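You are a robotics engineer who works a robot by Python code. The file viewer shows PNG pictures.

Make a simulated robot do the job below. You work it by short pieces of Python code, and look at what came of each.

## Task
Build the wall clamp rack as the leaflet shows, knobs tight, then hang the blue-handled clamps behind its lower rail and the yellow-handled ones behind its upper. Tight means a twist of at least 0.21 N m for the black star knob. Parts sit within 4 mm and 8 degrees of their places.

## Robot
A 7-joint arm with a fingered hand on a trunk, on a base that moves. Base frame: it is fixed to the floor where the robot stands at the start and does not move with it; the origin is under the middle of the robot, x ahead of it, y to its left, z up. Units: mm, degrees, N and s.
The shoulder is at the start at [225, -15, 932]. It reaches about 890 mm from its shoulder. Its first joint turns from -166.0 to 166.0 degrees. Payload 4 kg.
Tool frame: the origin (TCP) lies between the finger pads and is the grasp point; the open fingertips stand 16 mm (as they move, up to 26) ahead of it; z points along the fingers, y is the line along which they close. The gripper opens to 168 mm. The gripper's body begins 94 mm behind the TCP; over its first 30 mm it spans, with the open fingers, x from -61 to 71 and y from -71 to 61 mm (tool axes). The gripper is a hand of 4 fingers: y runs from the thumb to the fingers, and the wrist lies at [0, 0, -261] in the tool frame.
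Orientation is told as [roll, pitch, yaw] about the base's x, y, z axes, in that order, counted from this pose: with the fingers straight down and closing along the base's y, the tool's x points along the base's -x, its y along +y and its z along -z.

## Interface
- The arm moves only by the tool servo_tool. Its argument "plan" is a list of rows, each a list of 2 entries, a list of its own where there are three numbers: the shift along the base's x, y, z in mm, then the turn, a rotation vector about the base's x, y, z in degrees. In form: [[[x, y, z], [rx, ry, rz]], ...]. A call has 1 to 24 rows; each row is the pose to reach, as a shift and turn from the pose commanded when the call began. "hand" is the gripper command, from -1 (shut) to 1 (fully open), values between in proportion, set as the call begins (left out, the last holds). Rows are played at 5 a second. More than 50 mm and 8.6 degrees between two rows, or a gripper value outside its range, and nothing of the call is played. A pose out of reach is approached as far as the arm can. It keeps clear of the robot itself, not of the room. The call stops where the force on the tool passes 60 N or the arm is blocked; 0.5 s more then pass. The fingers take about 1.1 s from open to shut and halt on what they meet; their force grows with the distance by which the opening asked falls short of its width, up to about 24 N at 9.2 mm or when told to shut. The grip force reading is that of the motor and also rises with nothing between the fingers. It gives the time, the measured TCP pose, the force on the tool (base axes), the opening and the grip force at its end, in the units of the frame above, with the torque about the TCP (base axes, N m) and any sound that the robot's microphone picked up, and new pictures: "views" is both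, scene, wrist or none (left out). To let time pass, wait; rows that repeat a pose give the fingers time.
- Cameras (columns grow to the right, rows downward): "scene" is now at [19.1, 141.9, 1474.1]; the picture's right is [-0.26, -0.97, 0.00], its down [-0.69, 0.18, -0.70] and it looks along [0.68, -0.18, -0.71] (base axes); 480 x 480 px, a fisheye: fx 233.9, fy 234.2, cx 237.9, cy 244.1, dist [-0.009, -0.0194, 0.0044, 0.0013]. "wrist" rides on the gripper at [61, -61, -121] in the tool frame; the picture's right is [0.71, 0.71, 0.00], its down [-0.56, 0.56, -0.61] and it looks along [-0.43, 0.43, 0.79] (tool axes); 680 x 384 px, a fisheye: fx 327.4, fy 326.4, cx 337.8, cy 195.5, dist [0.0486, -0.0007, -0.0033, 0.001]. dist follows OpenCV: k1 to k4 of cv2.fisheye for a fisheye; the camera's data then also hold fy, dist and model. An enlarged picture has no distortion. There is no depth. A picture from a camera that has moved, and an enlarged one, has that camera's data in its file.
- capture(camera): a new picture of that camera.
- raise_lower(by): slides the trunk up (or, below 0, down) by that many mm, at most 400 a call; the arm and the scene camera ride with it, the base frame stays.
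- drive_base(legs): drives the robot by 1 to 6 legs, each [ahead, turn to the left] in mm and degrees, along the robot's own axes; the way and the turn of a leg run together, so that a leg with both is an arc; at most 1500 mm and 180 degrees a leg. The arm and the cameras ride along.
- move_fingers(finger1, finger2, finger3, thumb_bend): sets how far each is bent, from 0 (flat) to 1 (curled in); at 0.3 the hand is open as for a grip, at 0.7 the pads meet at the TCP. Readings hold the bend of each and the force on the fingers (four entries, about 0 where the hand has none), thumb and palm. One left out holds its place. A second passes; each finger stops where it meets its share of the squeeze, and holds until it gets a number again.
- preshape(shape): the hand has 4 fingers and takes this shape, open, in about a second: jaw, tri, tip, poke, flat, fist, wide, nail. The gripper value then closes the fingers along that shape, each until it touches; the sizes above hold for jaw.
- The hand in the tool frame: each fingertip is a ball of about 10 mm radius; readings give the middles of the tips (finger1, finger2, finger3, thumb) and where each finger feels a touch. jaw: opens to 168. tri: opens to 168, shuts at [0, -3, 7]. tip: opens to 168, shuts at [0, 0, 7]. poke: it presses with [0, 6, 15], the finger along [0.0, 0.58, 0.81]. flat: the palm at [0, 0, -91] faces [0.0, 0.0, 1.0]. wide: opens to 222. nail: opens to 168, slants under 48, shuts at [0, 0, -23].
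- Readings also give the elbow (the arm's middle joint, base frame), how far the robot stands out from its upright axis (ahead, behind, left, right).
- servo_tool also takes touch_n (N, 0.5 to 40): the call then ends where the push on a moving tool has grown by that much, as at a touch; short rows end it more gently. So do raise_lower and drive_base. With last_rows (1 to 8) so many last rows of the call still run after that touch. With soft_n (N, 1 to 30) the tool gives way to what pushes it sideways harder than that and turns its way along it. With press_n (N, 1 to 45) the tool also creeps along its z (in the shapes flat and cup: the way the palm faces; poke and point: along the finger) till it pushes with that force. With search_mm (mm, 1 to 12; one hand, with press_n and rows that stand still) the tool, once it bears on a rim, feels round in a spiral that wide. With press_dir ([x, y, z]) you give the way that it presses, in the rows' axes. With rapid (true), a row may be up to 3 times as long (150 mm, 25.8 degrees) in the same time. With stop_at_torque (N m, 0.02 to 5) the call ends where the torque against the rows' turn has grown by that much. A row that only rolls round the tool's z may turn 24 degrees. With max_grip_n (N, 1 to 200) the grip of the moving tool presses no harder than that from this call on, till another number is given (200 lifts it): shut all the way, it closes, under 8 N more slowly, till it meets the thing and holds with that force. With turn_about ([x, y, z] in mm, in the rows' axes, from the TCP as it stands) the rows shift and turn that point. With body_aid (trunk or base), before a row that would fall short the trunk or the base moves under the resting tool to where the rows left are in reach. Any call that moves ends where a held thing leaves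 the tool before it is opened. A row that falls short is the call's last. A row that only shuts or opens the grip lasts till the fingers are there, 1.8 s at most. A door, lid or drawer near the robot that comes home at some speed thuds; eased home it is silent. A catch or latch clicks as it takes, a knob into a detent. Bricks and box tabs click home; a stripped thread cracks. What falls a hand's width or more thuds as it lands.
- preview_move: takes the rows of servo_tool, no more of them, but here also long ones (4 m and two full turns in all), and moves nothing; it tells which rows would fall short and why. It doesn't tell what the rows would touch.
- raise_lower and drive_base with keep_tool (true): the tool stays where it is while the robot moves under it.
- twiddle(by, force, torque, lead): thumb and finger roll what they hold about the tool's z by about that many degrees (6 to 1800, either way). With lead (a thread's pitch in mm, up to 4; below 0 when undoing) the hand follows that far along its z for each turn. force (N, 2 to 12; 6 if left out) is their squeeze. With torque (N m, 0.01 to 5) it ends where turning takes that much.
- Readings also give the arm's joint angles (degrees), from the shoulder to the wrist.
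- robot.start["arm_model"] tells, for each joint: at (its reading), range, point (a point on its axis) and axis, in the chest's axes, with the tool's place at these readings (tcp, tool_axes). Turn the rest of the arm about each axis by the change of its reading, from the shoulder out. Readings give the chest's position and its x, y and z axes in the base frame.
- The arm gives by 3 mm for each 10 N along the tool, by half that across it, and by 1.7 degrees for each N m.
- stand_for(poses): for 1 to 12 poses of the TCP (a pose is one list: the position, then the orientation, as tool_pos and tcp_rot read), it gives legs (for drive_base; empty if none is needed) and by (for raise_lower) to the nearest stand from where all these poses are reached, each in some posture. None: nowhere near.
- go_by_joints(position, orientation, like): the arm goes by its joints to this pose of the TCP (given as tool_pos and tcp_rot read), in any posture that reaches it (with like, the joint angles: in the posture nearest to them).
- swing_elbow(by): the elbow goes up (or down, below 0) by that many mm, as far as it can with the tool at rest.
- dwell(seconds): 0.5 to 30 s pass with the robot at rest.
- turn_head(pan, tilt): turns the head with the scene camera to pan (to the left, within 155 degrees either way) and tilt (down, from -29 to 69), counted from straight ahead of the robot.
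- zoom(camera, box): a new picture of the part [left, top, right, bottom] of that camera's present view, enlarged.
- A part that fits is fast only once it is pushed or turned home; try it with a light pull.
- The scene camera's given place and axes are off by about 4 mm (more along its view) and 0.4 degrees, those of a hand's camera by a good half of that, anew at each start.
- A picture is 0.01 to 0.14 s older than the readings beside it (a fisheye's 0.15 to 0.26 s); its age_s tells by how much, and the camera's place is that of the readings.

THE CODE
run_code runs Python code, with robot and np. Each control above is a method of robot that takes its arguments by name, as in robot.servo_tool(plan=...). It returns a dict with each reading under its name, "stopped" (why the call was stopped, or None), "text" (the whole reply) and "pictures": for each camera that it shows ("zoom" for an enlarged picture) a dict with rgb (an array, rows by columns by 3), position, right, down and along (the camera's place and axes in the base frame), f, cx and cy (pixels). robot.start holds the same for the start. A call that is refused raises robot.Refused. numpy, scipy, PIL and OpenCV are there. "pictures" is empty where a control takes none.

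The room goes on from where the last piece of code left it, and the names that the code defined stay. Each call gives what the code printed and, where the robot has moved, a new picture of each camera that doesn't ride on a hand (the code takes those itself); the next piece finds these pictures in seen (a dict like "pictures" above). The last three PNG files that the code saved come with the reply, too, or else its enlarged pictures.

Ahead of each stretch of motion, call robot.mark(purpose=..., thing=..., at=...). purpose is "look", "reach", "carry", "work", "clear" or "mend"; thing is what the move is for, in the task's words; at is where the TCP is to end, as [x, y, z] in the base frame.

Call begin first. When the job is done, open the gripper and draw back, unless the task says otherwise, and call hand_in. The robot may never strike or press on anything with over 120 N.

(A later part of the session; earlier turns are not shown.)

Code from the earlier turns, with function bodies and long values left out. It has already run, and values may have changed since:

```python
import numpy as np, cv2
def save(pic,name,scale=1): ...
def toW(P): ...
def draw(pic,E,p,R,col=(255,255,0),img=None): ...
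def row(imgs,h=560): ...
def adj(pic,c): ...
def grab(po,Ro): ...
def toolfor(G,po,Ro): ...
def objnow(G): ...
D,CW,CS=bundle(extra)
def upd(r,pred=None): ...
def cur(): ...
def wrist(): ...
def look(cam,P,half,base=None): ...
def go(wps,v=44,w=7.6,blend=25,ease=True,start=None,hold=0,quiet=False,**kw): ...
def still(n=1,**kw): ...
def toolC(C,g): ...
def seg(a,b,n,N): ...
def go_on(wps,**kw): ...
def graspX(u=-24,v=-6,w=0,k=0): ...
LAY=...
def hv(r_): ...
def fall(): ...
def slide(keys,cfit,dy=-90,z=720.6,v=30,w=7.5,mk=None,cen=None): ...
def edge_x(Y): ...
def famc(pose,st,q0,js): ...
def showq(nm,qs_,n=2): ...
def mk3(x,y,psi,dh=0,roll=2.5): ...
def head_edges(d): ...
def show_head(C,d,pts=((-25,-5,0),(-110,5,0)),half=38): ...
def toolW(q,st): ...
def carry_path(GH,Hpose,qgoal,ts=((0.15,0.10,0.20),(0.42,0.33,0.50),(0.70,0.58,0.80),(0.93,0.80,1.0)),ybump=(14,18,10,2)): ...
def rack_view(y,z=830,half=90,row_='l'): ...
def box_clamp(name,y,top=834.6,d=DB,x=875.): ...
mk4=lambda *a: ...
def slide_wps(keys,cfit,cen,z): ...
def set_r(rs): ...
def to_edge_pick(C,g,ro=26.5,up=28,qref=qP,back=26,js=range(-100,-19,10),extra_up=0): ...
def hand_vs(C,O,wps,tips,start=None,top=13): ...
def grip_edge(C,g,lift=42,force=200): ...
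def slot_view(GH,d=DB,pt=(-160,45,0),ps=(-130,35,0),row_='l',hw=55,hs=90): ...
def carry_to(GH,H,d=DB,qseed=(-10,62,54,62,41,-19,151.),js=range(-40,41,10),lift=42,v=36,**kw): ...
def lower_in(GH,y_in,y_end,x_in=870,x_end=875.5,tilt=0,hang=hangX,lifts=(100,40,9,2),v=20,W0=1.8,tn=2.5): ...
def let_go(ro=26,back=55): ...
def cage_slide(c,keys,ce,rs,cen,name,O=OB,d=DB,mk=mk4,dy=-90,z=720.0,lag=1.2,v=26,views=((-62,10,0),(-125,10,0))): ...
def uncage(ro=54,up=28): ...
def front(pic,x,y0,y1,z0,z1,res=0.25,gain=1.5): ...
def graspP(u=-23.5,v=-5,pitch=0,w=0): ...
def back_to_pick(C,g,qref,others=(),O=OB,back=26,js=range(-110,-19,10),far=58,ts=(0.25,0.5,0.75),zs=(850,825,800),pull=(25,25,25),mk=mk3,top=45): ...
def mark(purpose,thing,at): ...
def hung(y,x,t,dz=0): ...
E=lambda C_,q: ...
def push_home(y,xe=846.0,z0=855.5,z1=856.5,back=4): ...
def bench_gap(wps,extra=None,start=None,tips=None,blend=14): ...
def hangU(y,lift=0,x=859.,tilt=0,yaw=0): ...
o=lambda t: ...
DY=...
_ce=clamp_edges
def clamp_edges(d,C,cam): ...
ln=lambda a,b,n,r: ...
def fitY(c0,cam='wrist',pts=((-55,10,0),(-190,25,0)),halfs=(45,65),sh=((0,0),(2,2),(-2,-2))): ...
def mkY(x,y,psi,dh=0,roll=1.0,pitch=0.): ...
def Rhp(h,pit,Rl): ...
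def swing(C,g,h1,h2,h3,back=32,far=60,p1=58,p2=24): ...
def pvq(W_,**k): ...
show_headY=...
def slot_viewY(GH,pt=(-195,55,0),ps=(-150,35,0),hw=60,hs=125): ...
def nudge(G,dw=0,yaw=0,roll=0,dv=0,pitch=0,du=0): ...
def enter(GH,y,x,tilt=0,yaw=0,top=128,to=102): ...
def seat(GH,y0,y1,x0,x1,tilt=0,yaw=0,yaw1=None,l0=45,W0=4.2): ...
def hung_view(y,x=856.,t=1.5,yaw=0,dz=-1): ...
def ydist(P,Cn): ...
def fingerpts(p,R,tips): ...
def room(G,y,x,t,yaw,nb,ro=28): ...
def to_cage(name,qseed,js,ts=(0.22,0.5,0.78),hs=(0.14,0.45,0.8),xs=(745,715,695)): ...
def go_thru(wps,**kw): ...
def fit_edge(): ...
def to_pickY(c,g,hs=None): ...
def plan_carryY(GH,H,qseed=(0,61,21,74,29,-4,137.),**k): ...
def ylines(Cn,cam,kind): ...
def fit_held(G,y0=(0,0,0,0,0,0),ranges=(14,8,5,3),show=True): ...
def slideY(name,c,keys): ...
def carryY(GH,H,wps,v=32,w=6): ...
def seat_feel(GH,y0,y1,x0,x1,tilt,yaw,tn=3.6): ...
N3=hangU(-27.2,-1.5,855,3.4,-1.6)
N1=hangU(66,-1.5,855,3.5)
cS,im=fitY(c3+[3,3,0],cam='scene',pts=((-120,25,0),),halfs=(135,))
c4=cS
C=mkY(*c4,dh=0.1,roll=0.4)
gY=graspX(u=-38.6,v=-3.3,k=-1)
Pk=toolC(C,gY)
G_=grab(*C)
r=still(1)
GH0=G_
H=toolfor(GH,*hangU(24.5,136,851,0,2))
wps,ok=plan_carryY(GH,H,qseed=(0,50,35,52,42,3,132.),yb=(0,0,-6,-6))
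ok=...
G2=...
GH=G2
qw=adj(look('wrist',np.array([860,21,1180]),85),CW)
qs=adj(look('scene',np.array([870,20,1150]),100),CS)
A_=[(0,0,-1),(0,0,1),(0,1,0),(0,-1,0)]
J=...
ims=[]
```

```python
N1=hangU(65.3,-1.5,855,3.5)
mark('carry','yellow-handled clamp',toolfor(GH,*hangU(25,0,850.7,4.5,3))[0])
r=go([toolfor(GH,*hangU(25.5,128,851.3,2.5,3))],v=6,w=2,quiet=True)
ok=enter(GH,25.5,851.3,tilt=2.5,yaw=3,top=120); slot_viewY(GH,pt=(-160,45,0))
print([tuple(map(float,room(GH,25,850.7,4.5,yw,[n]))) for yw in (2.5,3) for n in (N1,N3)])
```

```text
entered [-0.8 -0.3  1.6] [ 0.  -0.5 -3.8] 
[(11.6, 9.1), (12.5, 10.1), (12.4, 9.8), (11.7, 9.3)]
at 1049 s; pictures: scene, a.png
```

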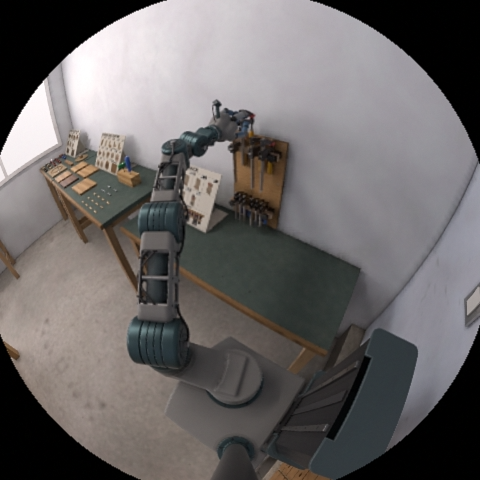

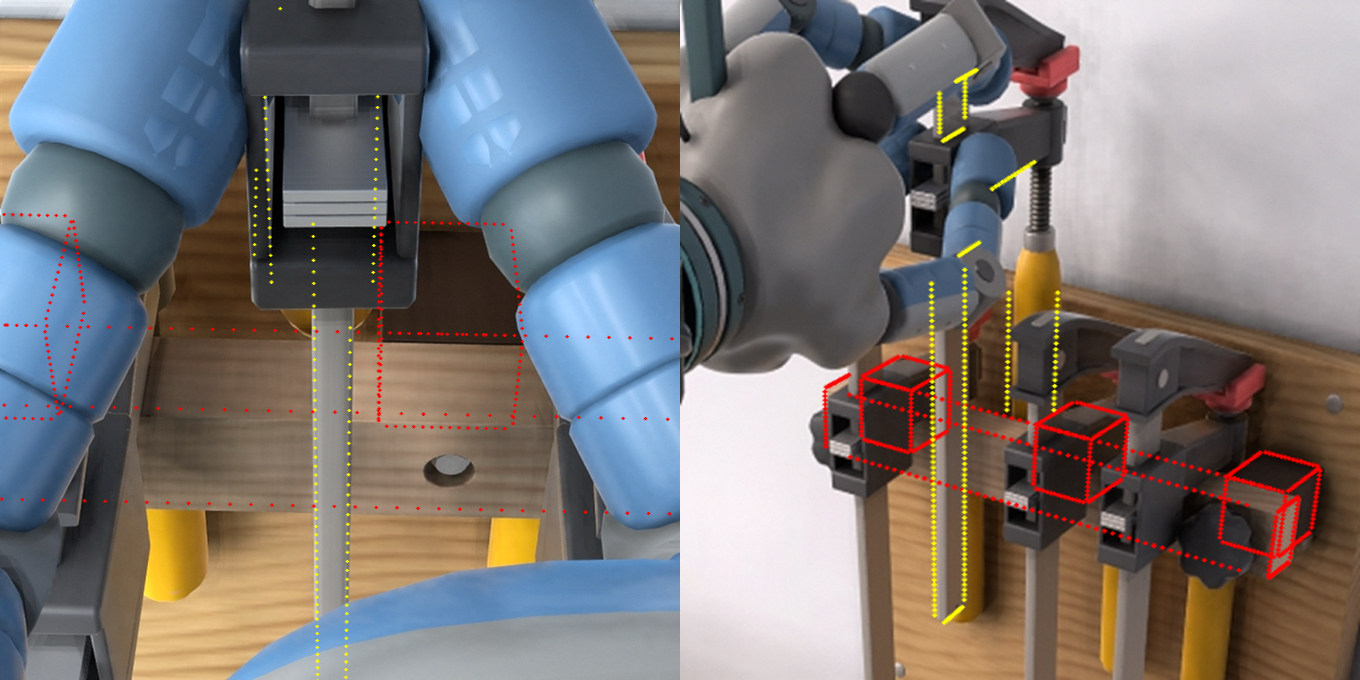

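```python
qw=adj(look('wrist',np.array([865,21,1140]),70),CW); im=np.clip(qw['rgb']*1.8,0,255).astype('u1')
K=[seg((u,-15.3,w_),(u,19.6,w_),14,A_) for u in (-48.5,-88.2) for w_ in (-9.7,9.7)]+[seg((-48.5,19.6,w_),(-88.2,19.6,w_),14,A_) for w_ in (-9.7,9.7)]
for Cn in (N1,N3): im=draw(qw,head_edges(DY)+J+K,*Cn,img=im)
im=draw(qw,_ce(DY,objnow(GH),toW(qw['position']))[:2]+head_edges(DY),*objnow(GH),col=(255,0,0),img=im)
save(cv2.resize(im,None,fx=1.6,fy=1.6),'a.png'); print(objnow(GH)[0],toW(qw['position']))
```

```text
[ 847.33   21.41 1305.55] [ 714.19   17.27 1342.19]
at 1049 s; pictures: a.png
```

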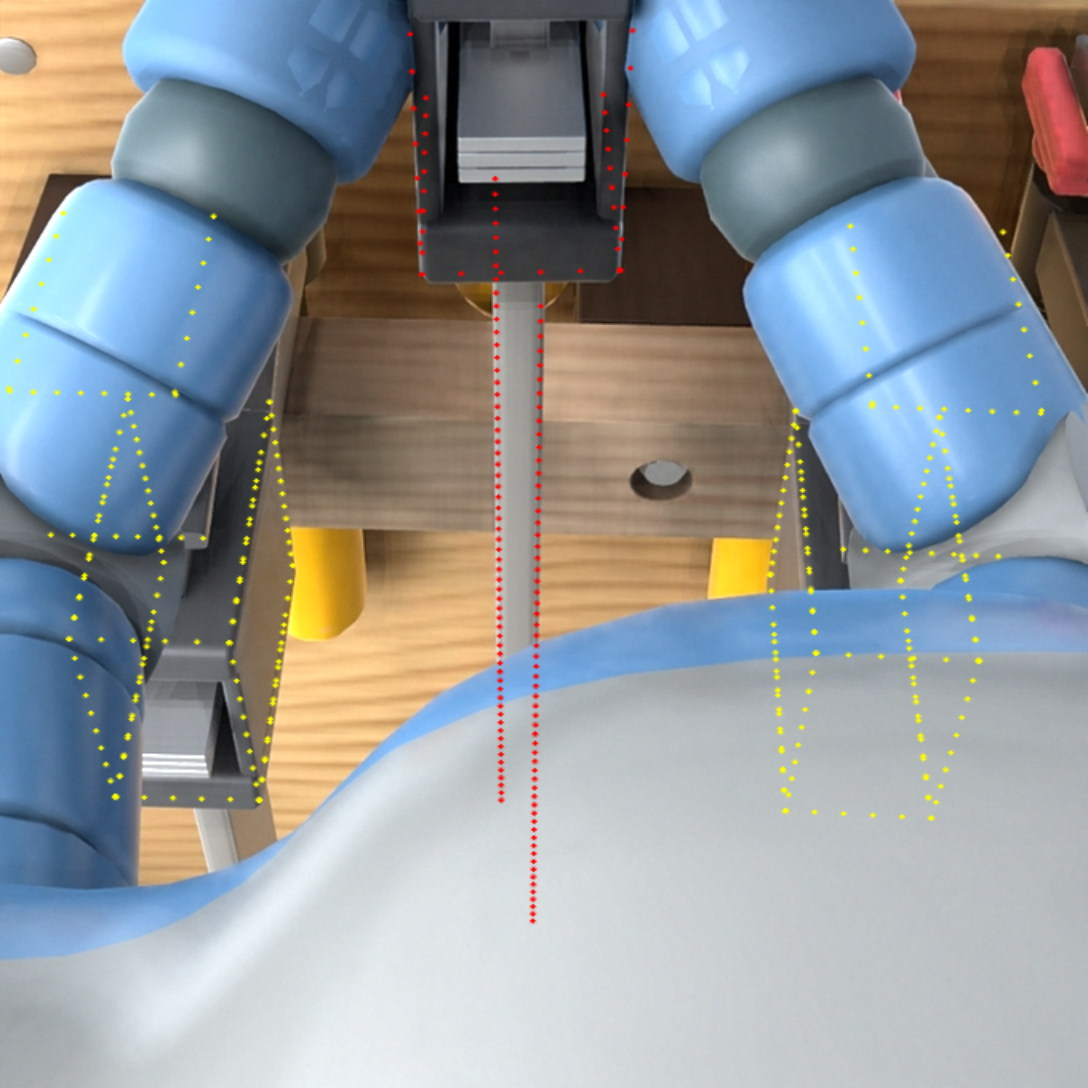

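```python
ok=seat_feel(GH,25,24.8,850.7,850.9,4.5,2.8); print(ok); slot_viewY(GH,pt=(-50,10,0),ps=(-100,35,0))
```

```text
seat [-0.4  1.3 -1. ]
t 1054.5 tips [[21.0, 1.0, 6.0], [-0.0, 21.0, 6.0], [-22.0, -0.0, 6.0], [-0.0, -19.0, 6.0]] ff [22.6, 31.3, 31.0, 0.0, 22.7, 0.0] F [-0.7  0.5 -1.4] T [-0.07, 0.06, -0.01] stopped in row 24: the force on the tool changed by as much as was asked; the commanded pose now lies on the row's line, as far along as the tool got
   touch-middle [[-5.9, -5.2, 0.0], [-3.1, -2.8, 0.7], [4.3, 3.6, -0.2], [3.6, 3.3, 0.9]]
True
at 1054 s; pictures: scene, a.png
```

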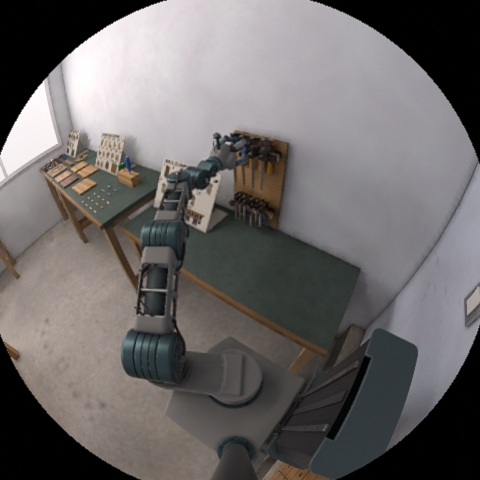

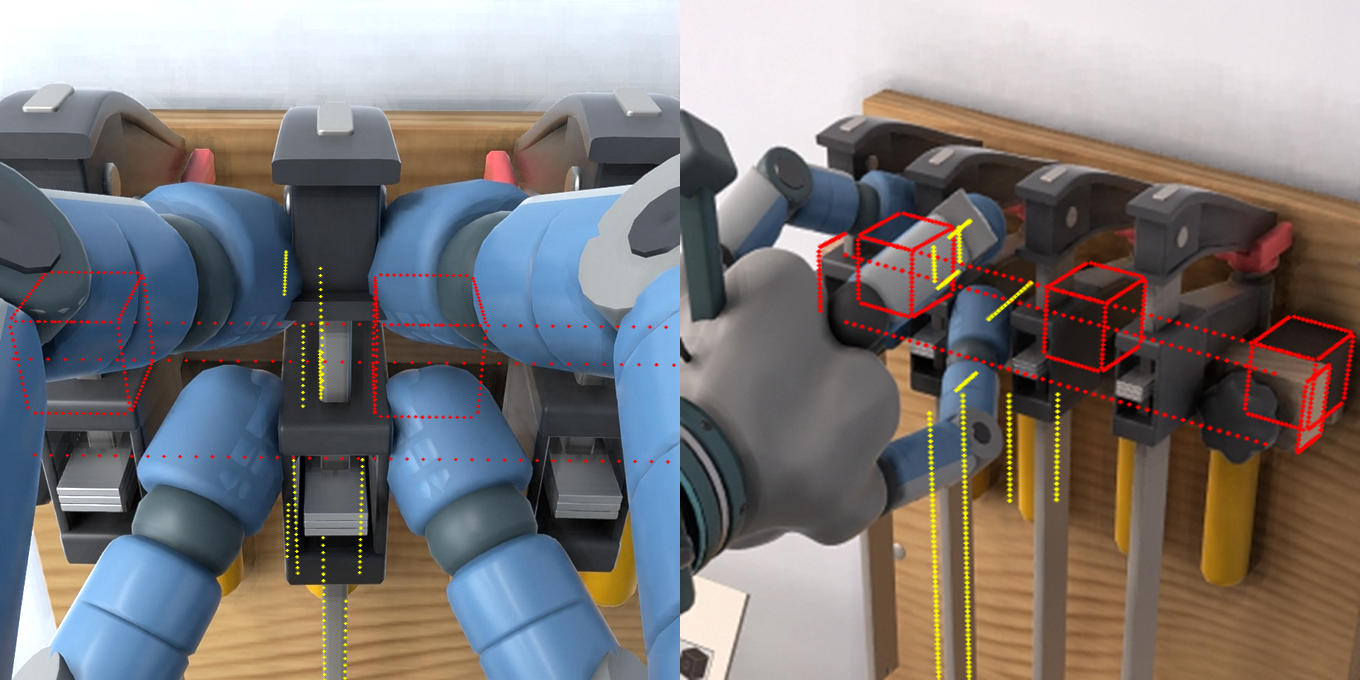

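```python
p,R=cur(); vv=objnow(GH)[1][:,1]*[1,1,0]; Pb=(p-36*vv+[0,-0.7,0],R); mark('clear','yellow-handled clamp',Pb[0])
r=still(1,hand=hv(28.8)); fall(); r=go_on([Pb],v=12,hold=1,quiet=True); fall(); print(r['joint angles'],cur()[0])
hung_view(25.5,x=850,t=5.8,yaw=2.8)
qw=adj(look('wrist',np.array([850,10,1160]),110),CW); save(front(qw,838,-110,100,1090,1225,res=0.18),'b.png')
```

```text
t 1056.5 tips [[28.0, 0.0, 6.0], [-0.0, 29.0, 8.0], [-28.0, 0.0, 6.0], [0.0, -28.0, 7.0]] ff [0.1, 0.1, 0.2, 0.0, 0.0, 0.0] F [-0.2  0.  -0.3] T [0.02, -0.01, -0.01] 
t 1058.0 tips [[28.0, 0.0, 6.0], [-0.0, 29.0, 8.0], [-28.0, 0.0, 6.0], [0.0, -28.0, 7.0]] ff [0.1, 0.0, 0.1, 0.1, 0.0, 0.1] F [ 0.2  0.1 -0.5] T [-0.0, -0.01, 0.04] 
[-40.8, 93.6, 60.0, 36.8, 36.2, -11.3, 138.9] [ 802.38   18.24 1158.08]
at 1058 s; pictures: scene, a.png, b.png
```

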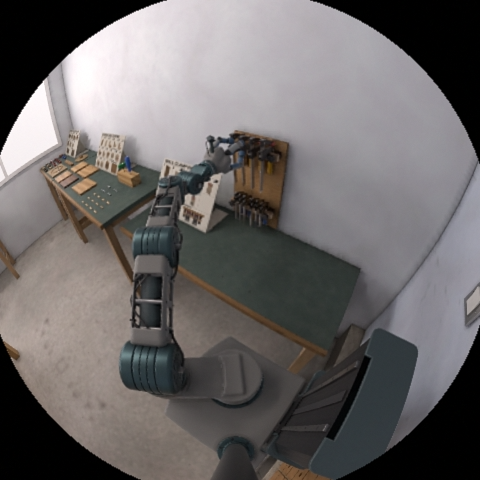

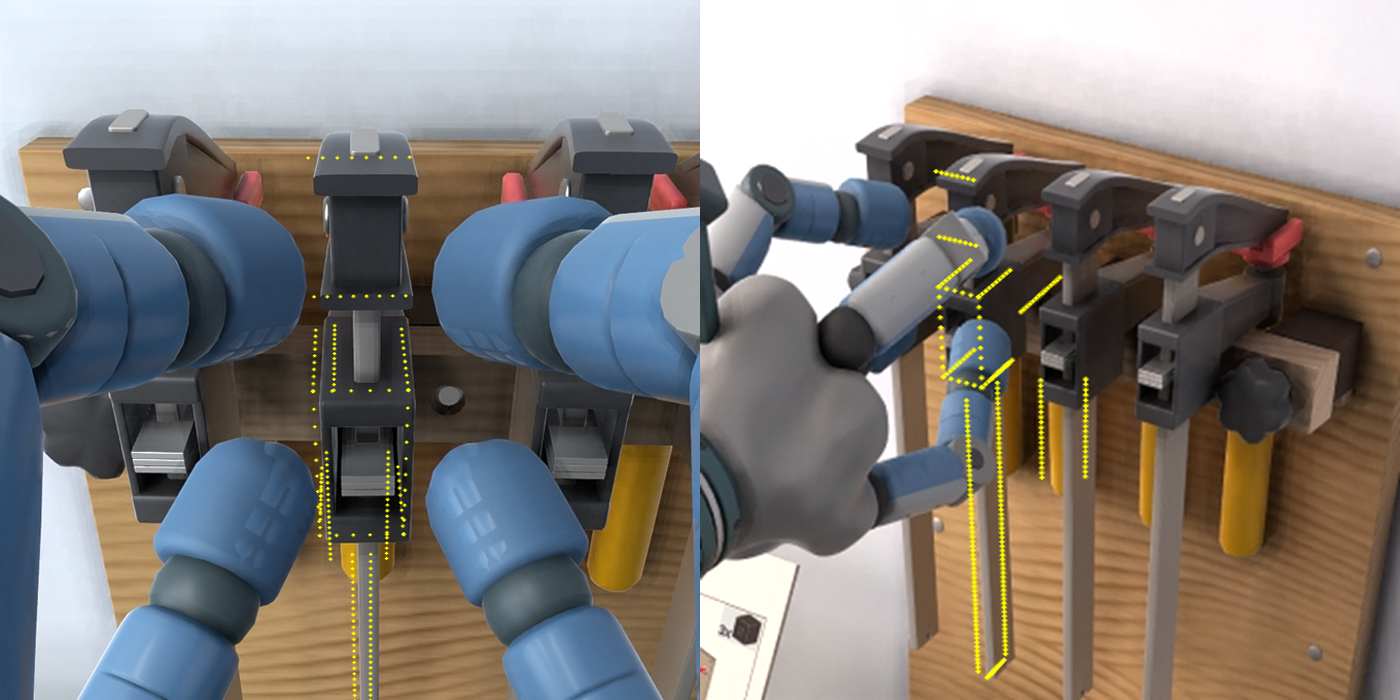

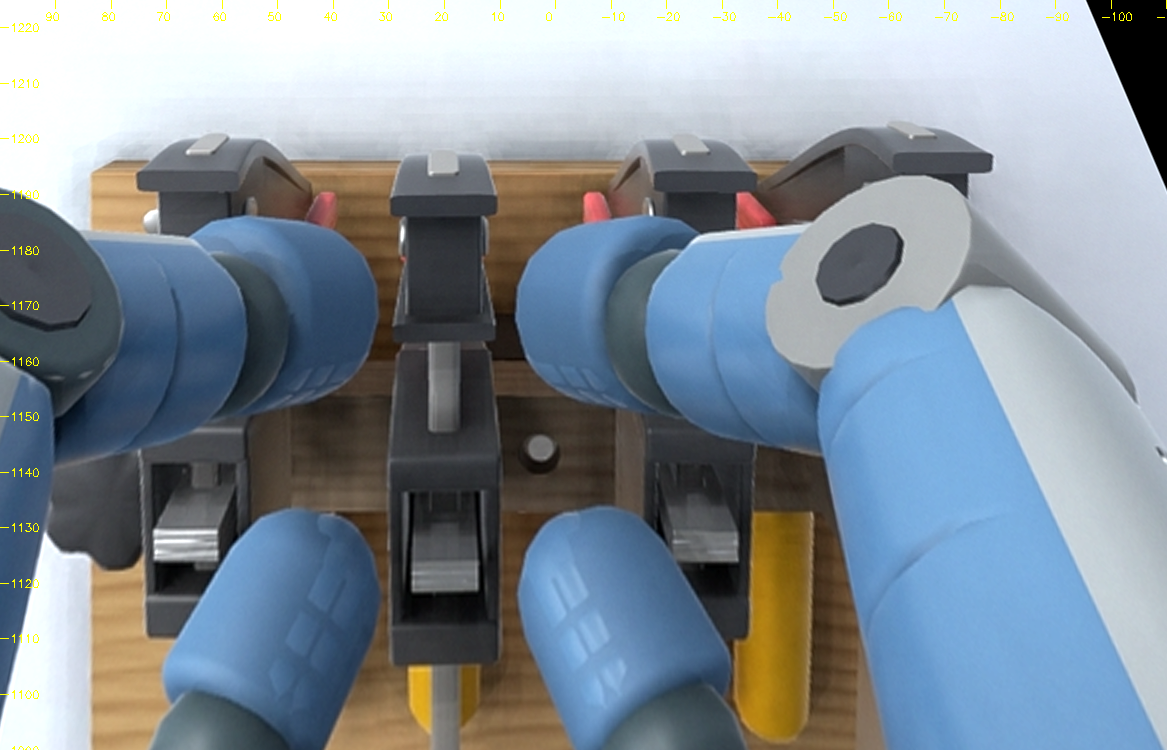

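```python
p,R=cur(); E_=np.array([823.0,20.6,1162.5]); mark('work','yellow-handled clamp',E_)
r=go_on([(np.array([p[0]+2,20.0,1160.]),R)],v=4,hand=hv(11.5),hold=1,quiet=True); fall()
r=go_thru([(E_,R)],v=4.5,quiet=True,touch_n=5.5,hold=1); fall(); print(cur()[0])
hung_view(24,x=857,t=1,yaw=2.8)
```

```text
t 1059.0 tips [[19.0, 0.0, 6.0], [-0.0, 17.0, 8.0], [-19.0, -1.0, 5.0], [-1.0, -15.0, 7.0]] ff [0.0, 0.0, 0.2, 0.1, 0.0, 0.0] F [-0.4 -0.4  0. ] T [0.0, 0.0, 0.0] 
t 1060.6 tips [[11.0, 0.0, 8.0], [-1.0, 7.0, 7.0], [-12.0, 1.0, 7.0], [-0.0, -6.0, 6.0]] ff [0.0, 0.0, 0.1, 0.0, 0.0, 0.0] F [-2.  -0.5  1.1] T [-0.01, -0.01, -0.01] 
[ 821.8    20.98 1162.66]
at 1061 s; pictures: scene, a.png
```

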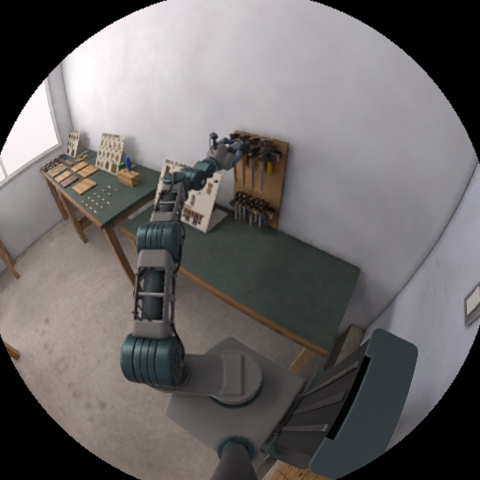

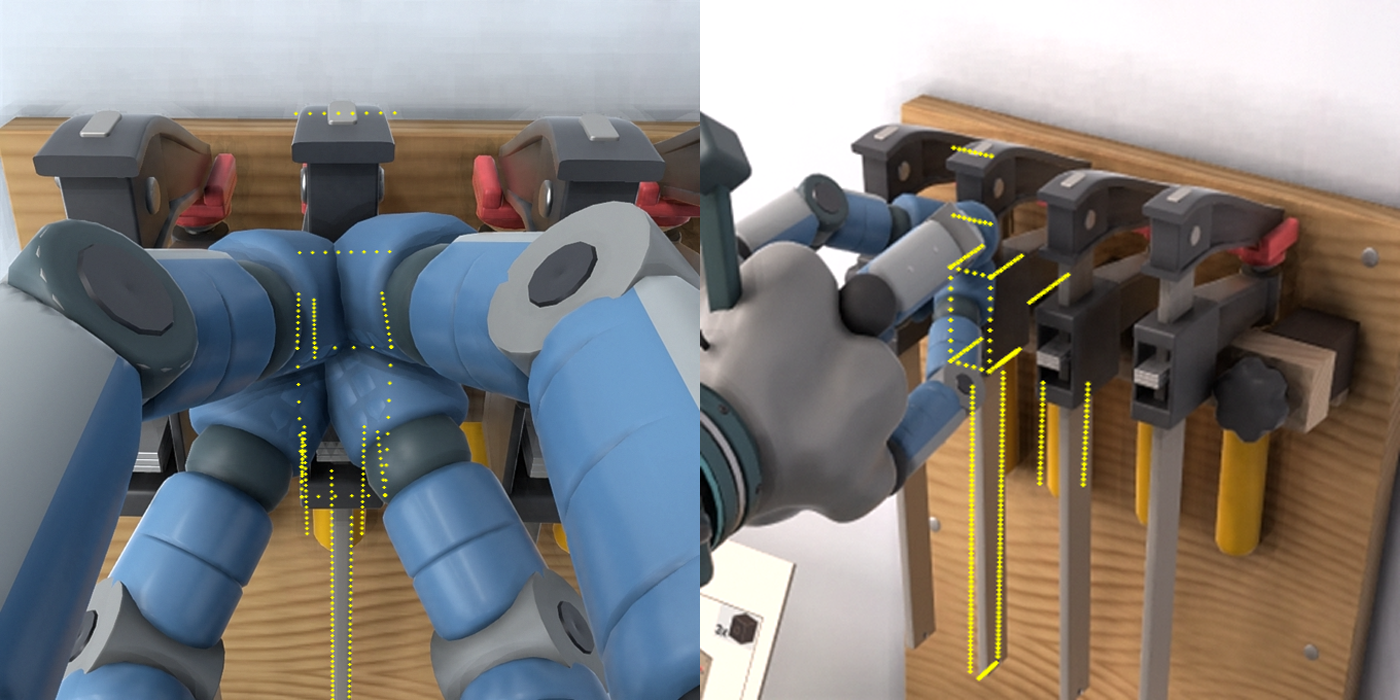

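```python
p,R=cur(); Pb=(p+[-40,0,0],R); Pe=(np.array([620.,30,1110]),R); mark('clear','yellow-handled clamp',Pe[0])
r=go_on([Pb],v=14,quiet=True); res=pvq([Pe],v=34); print(res)
if res=='ok': r=go_on([Pe],v=34,hand=1,hold=2,quiet=True)
fall(); print(r['joint angles'],r['grip_width'])
qs=adj(look('scene',np.array([890,0,965]),290),CS); save(cv2.resize(np.clip(qs['rgb']*1.2,0,255).astype('u1'),None,fx=2,fy=2,interpolation=cv2.INTER_CUBIC),'a.png')
save(np.clip(wrist()['rgb']*1.4,0,255).astype('u1'),'b.png',scale=2)
```

```text
ok
t 1064.0 tips [[93.0, -1.0, 7.0], [-0.0, 93.0, 7.0], [-93.0, -0.0, 6.0], [-0.0, -94.0, 6.0]] ff [0.1, 0.0, 0.1, 0.0, 0.0, 0.0] F [-0.1 -0.4 -0.1] T [0.01, -0.03, 0.01] 
[-78.8, 110.5, 58.8, 50.9, 60.0, -16.2, 151.9] 167.2
at 1064 s; pictures: scene, a.png, b.png
```

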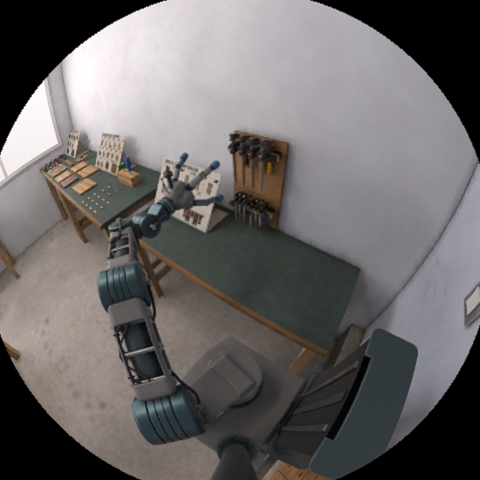

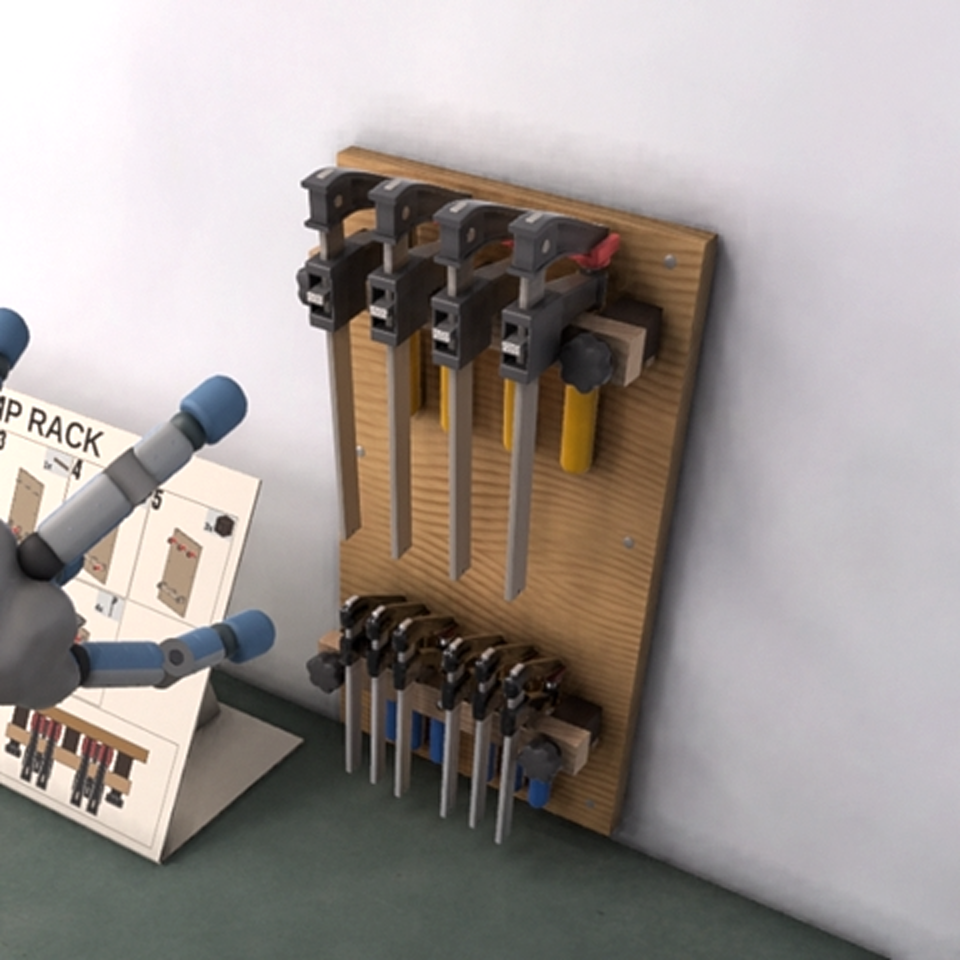

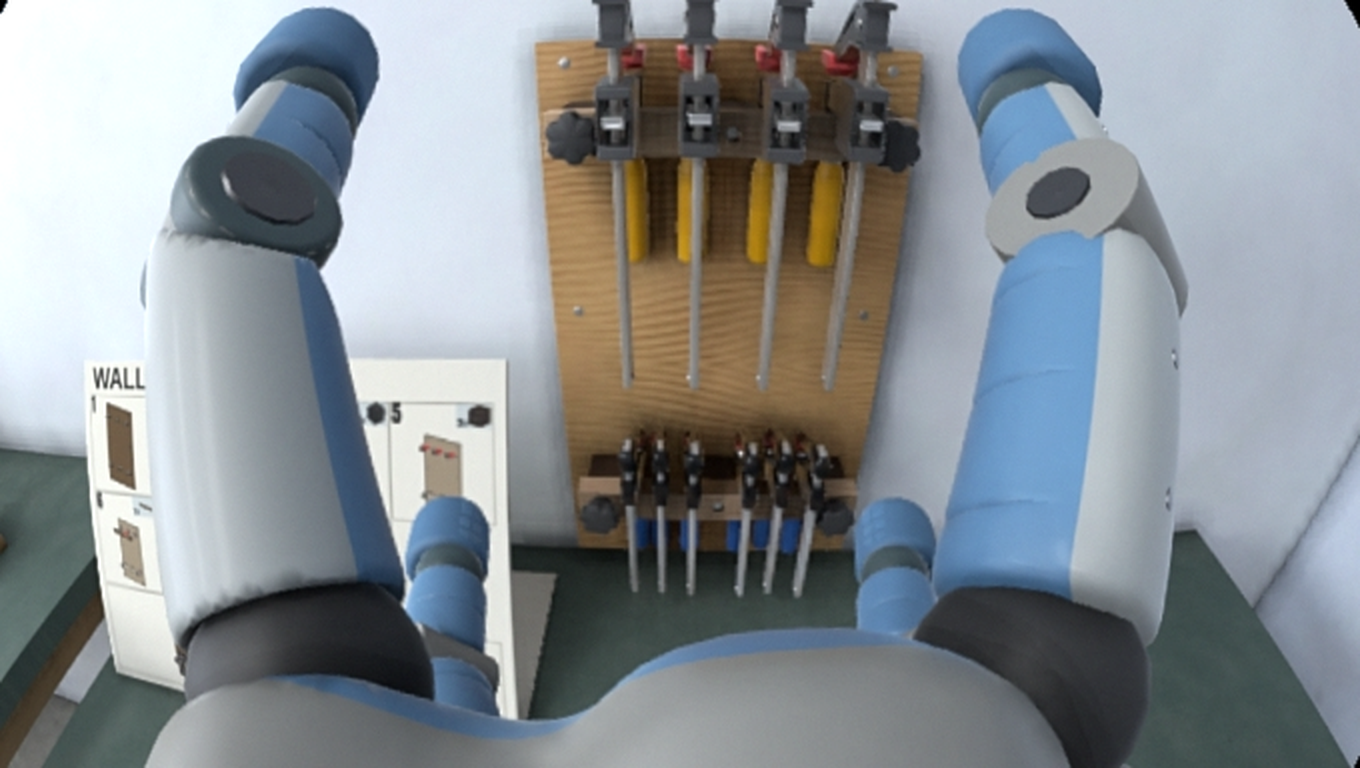

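```python
g=lambda q,k=1.5:np.clip(q['rgb']*k,0,255).astype('u1')
a0=look('scene',np.array([890,0,965]),290)['rgb'].astype(float)
r=upd(robot.dwell(seconds=2))
a1=look('scene',np.array([890,0,965]),290)['rgb'].astype(float)
d=cv2.GaussianBlur(abs(a1-a0).mean(2),(0,0),2); print('largest change',d.max().round(1),'mean',d.mean().round(2),r.get('sound'))
save(row([g(adj(look('wrist',np.array([890,0,825]),125),CW),1.7),g(adj(look('wrist',np.array([880,0,1085]),140),CW))],760),'a.png')
save(row([g(adj(look('scene',np.array([900,0,825]),125),CS),1.4),g(adj(look('scene',np.array([765,270,765]),130),CS),1.0)],760),'b.png')
print(r['text'][-260:])
```

```text
largest change 13.4 mean 0.99 None
eading: [271.8, -418.9, 97.8]
stands out: [563.0, 258.0, 267.0, 436.0]
chest position: [267.7, -417.1, 1027.8]
chest axes: [[-0.134, 0.991, 0.0], [-0.991, -0.134, -0.0001], [-0.0001, 0.0, 1.0]]
head pan, tilt: [-54.9, 45.1]
stops so far: 1, the hardest at 68 N
at 1066 s; pictures: scene, a.png, b.png
```

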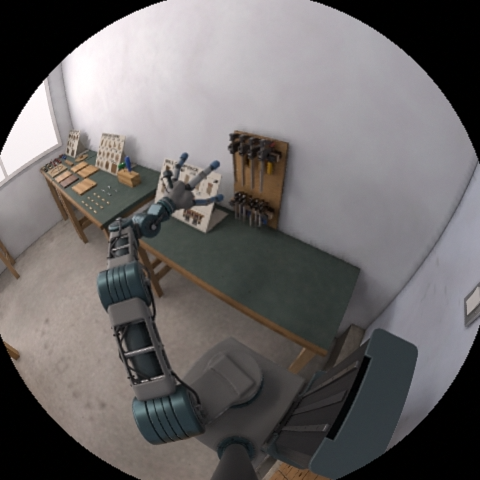

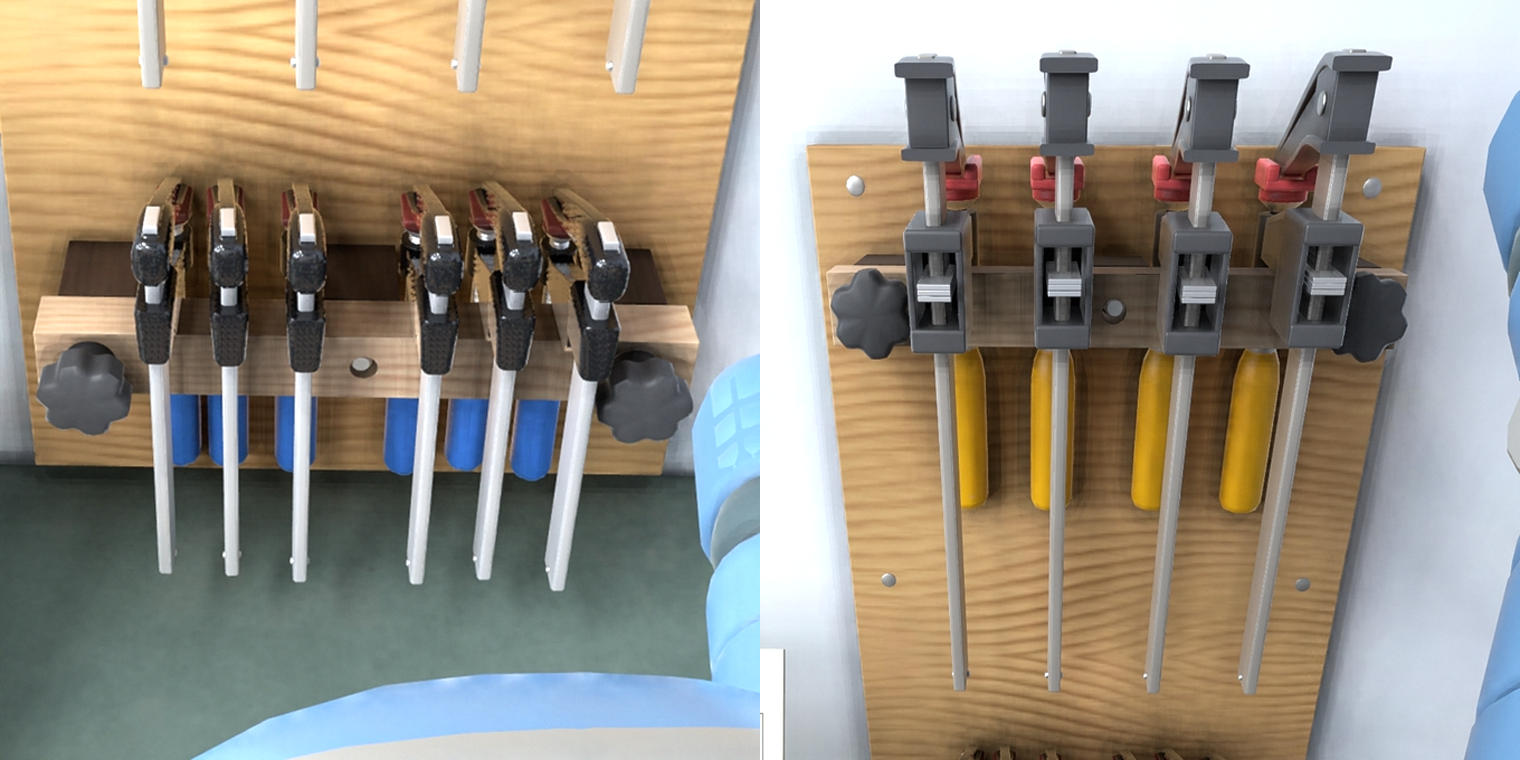

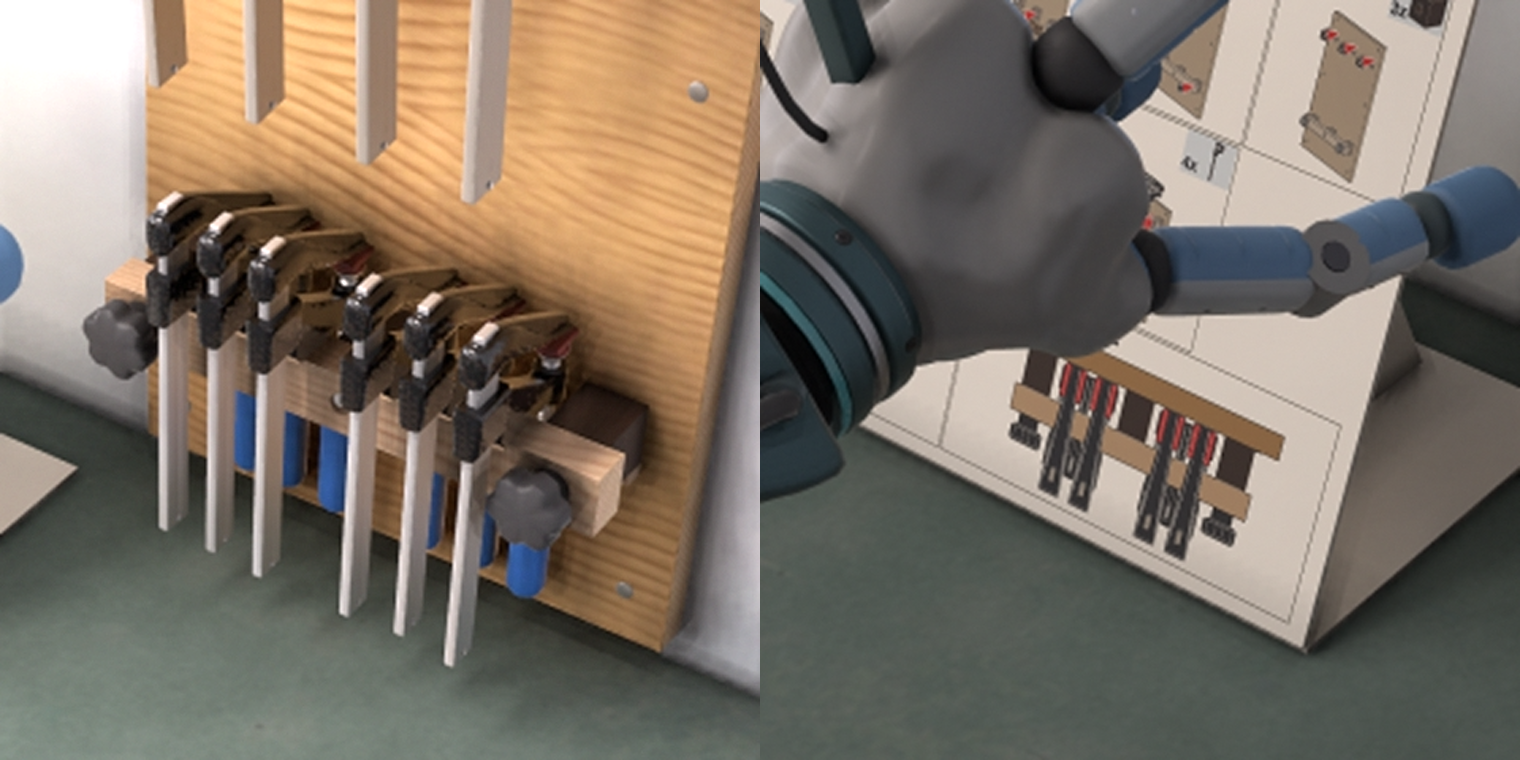

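```python
print(np.unravel_index(d.argmax(),d.shape),d.shape)
fl=cv2.calcOpticalFlowFarneback(a0.mean(2).astype('u1'),a1.mean(2).astype('u1'),None,0.5,2,21,3,5,1.1,0)
m=np.linalg.norm(fl[70:430,140:360],axis=2); print('shift over the rack, px: median',np.median(m).round(2),'max',m.max().round(2))
save(row([a1.astype('u1'),np.repeat(np.clip(d*15,0,255).astype('u1')[...,None],3,2)],600),'a.png')
```

```text
(np.int64(352), np.int64(4)) (480, 480)
shift over the rack, px: median 0.04 max 0.39
at 1066 s; pictures: a.png
```

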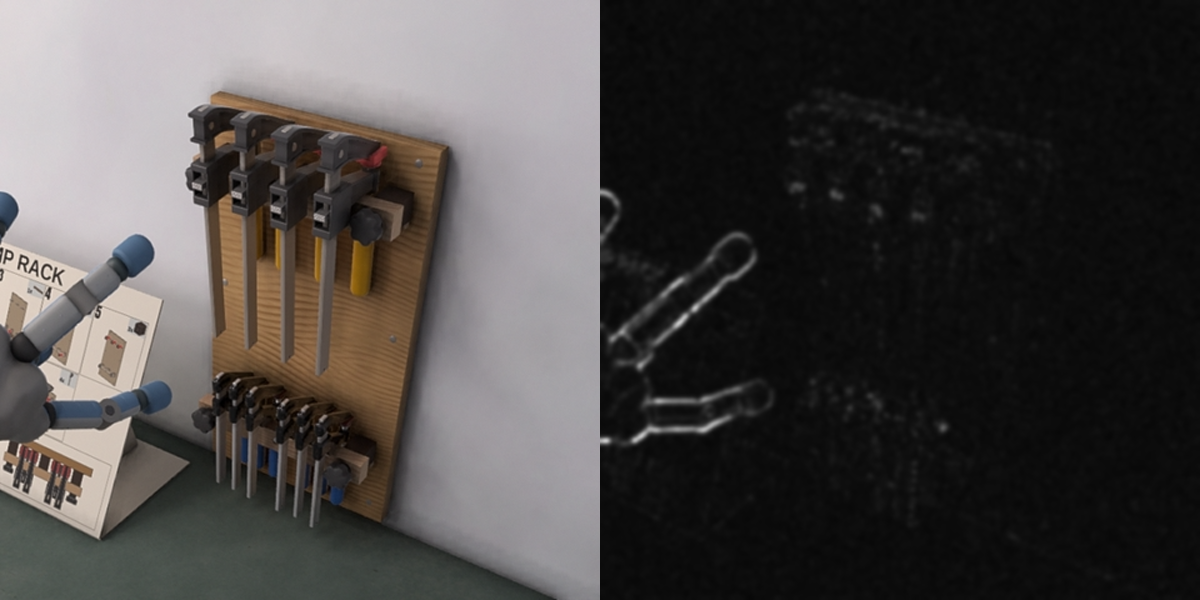

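Request:
hand_in()

```text
Handed in.
```

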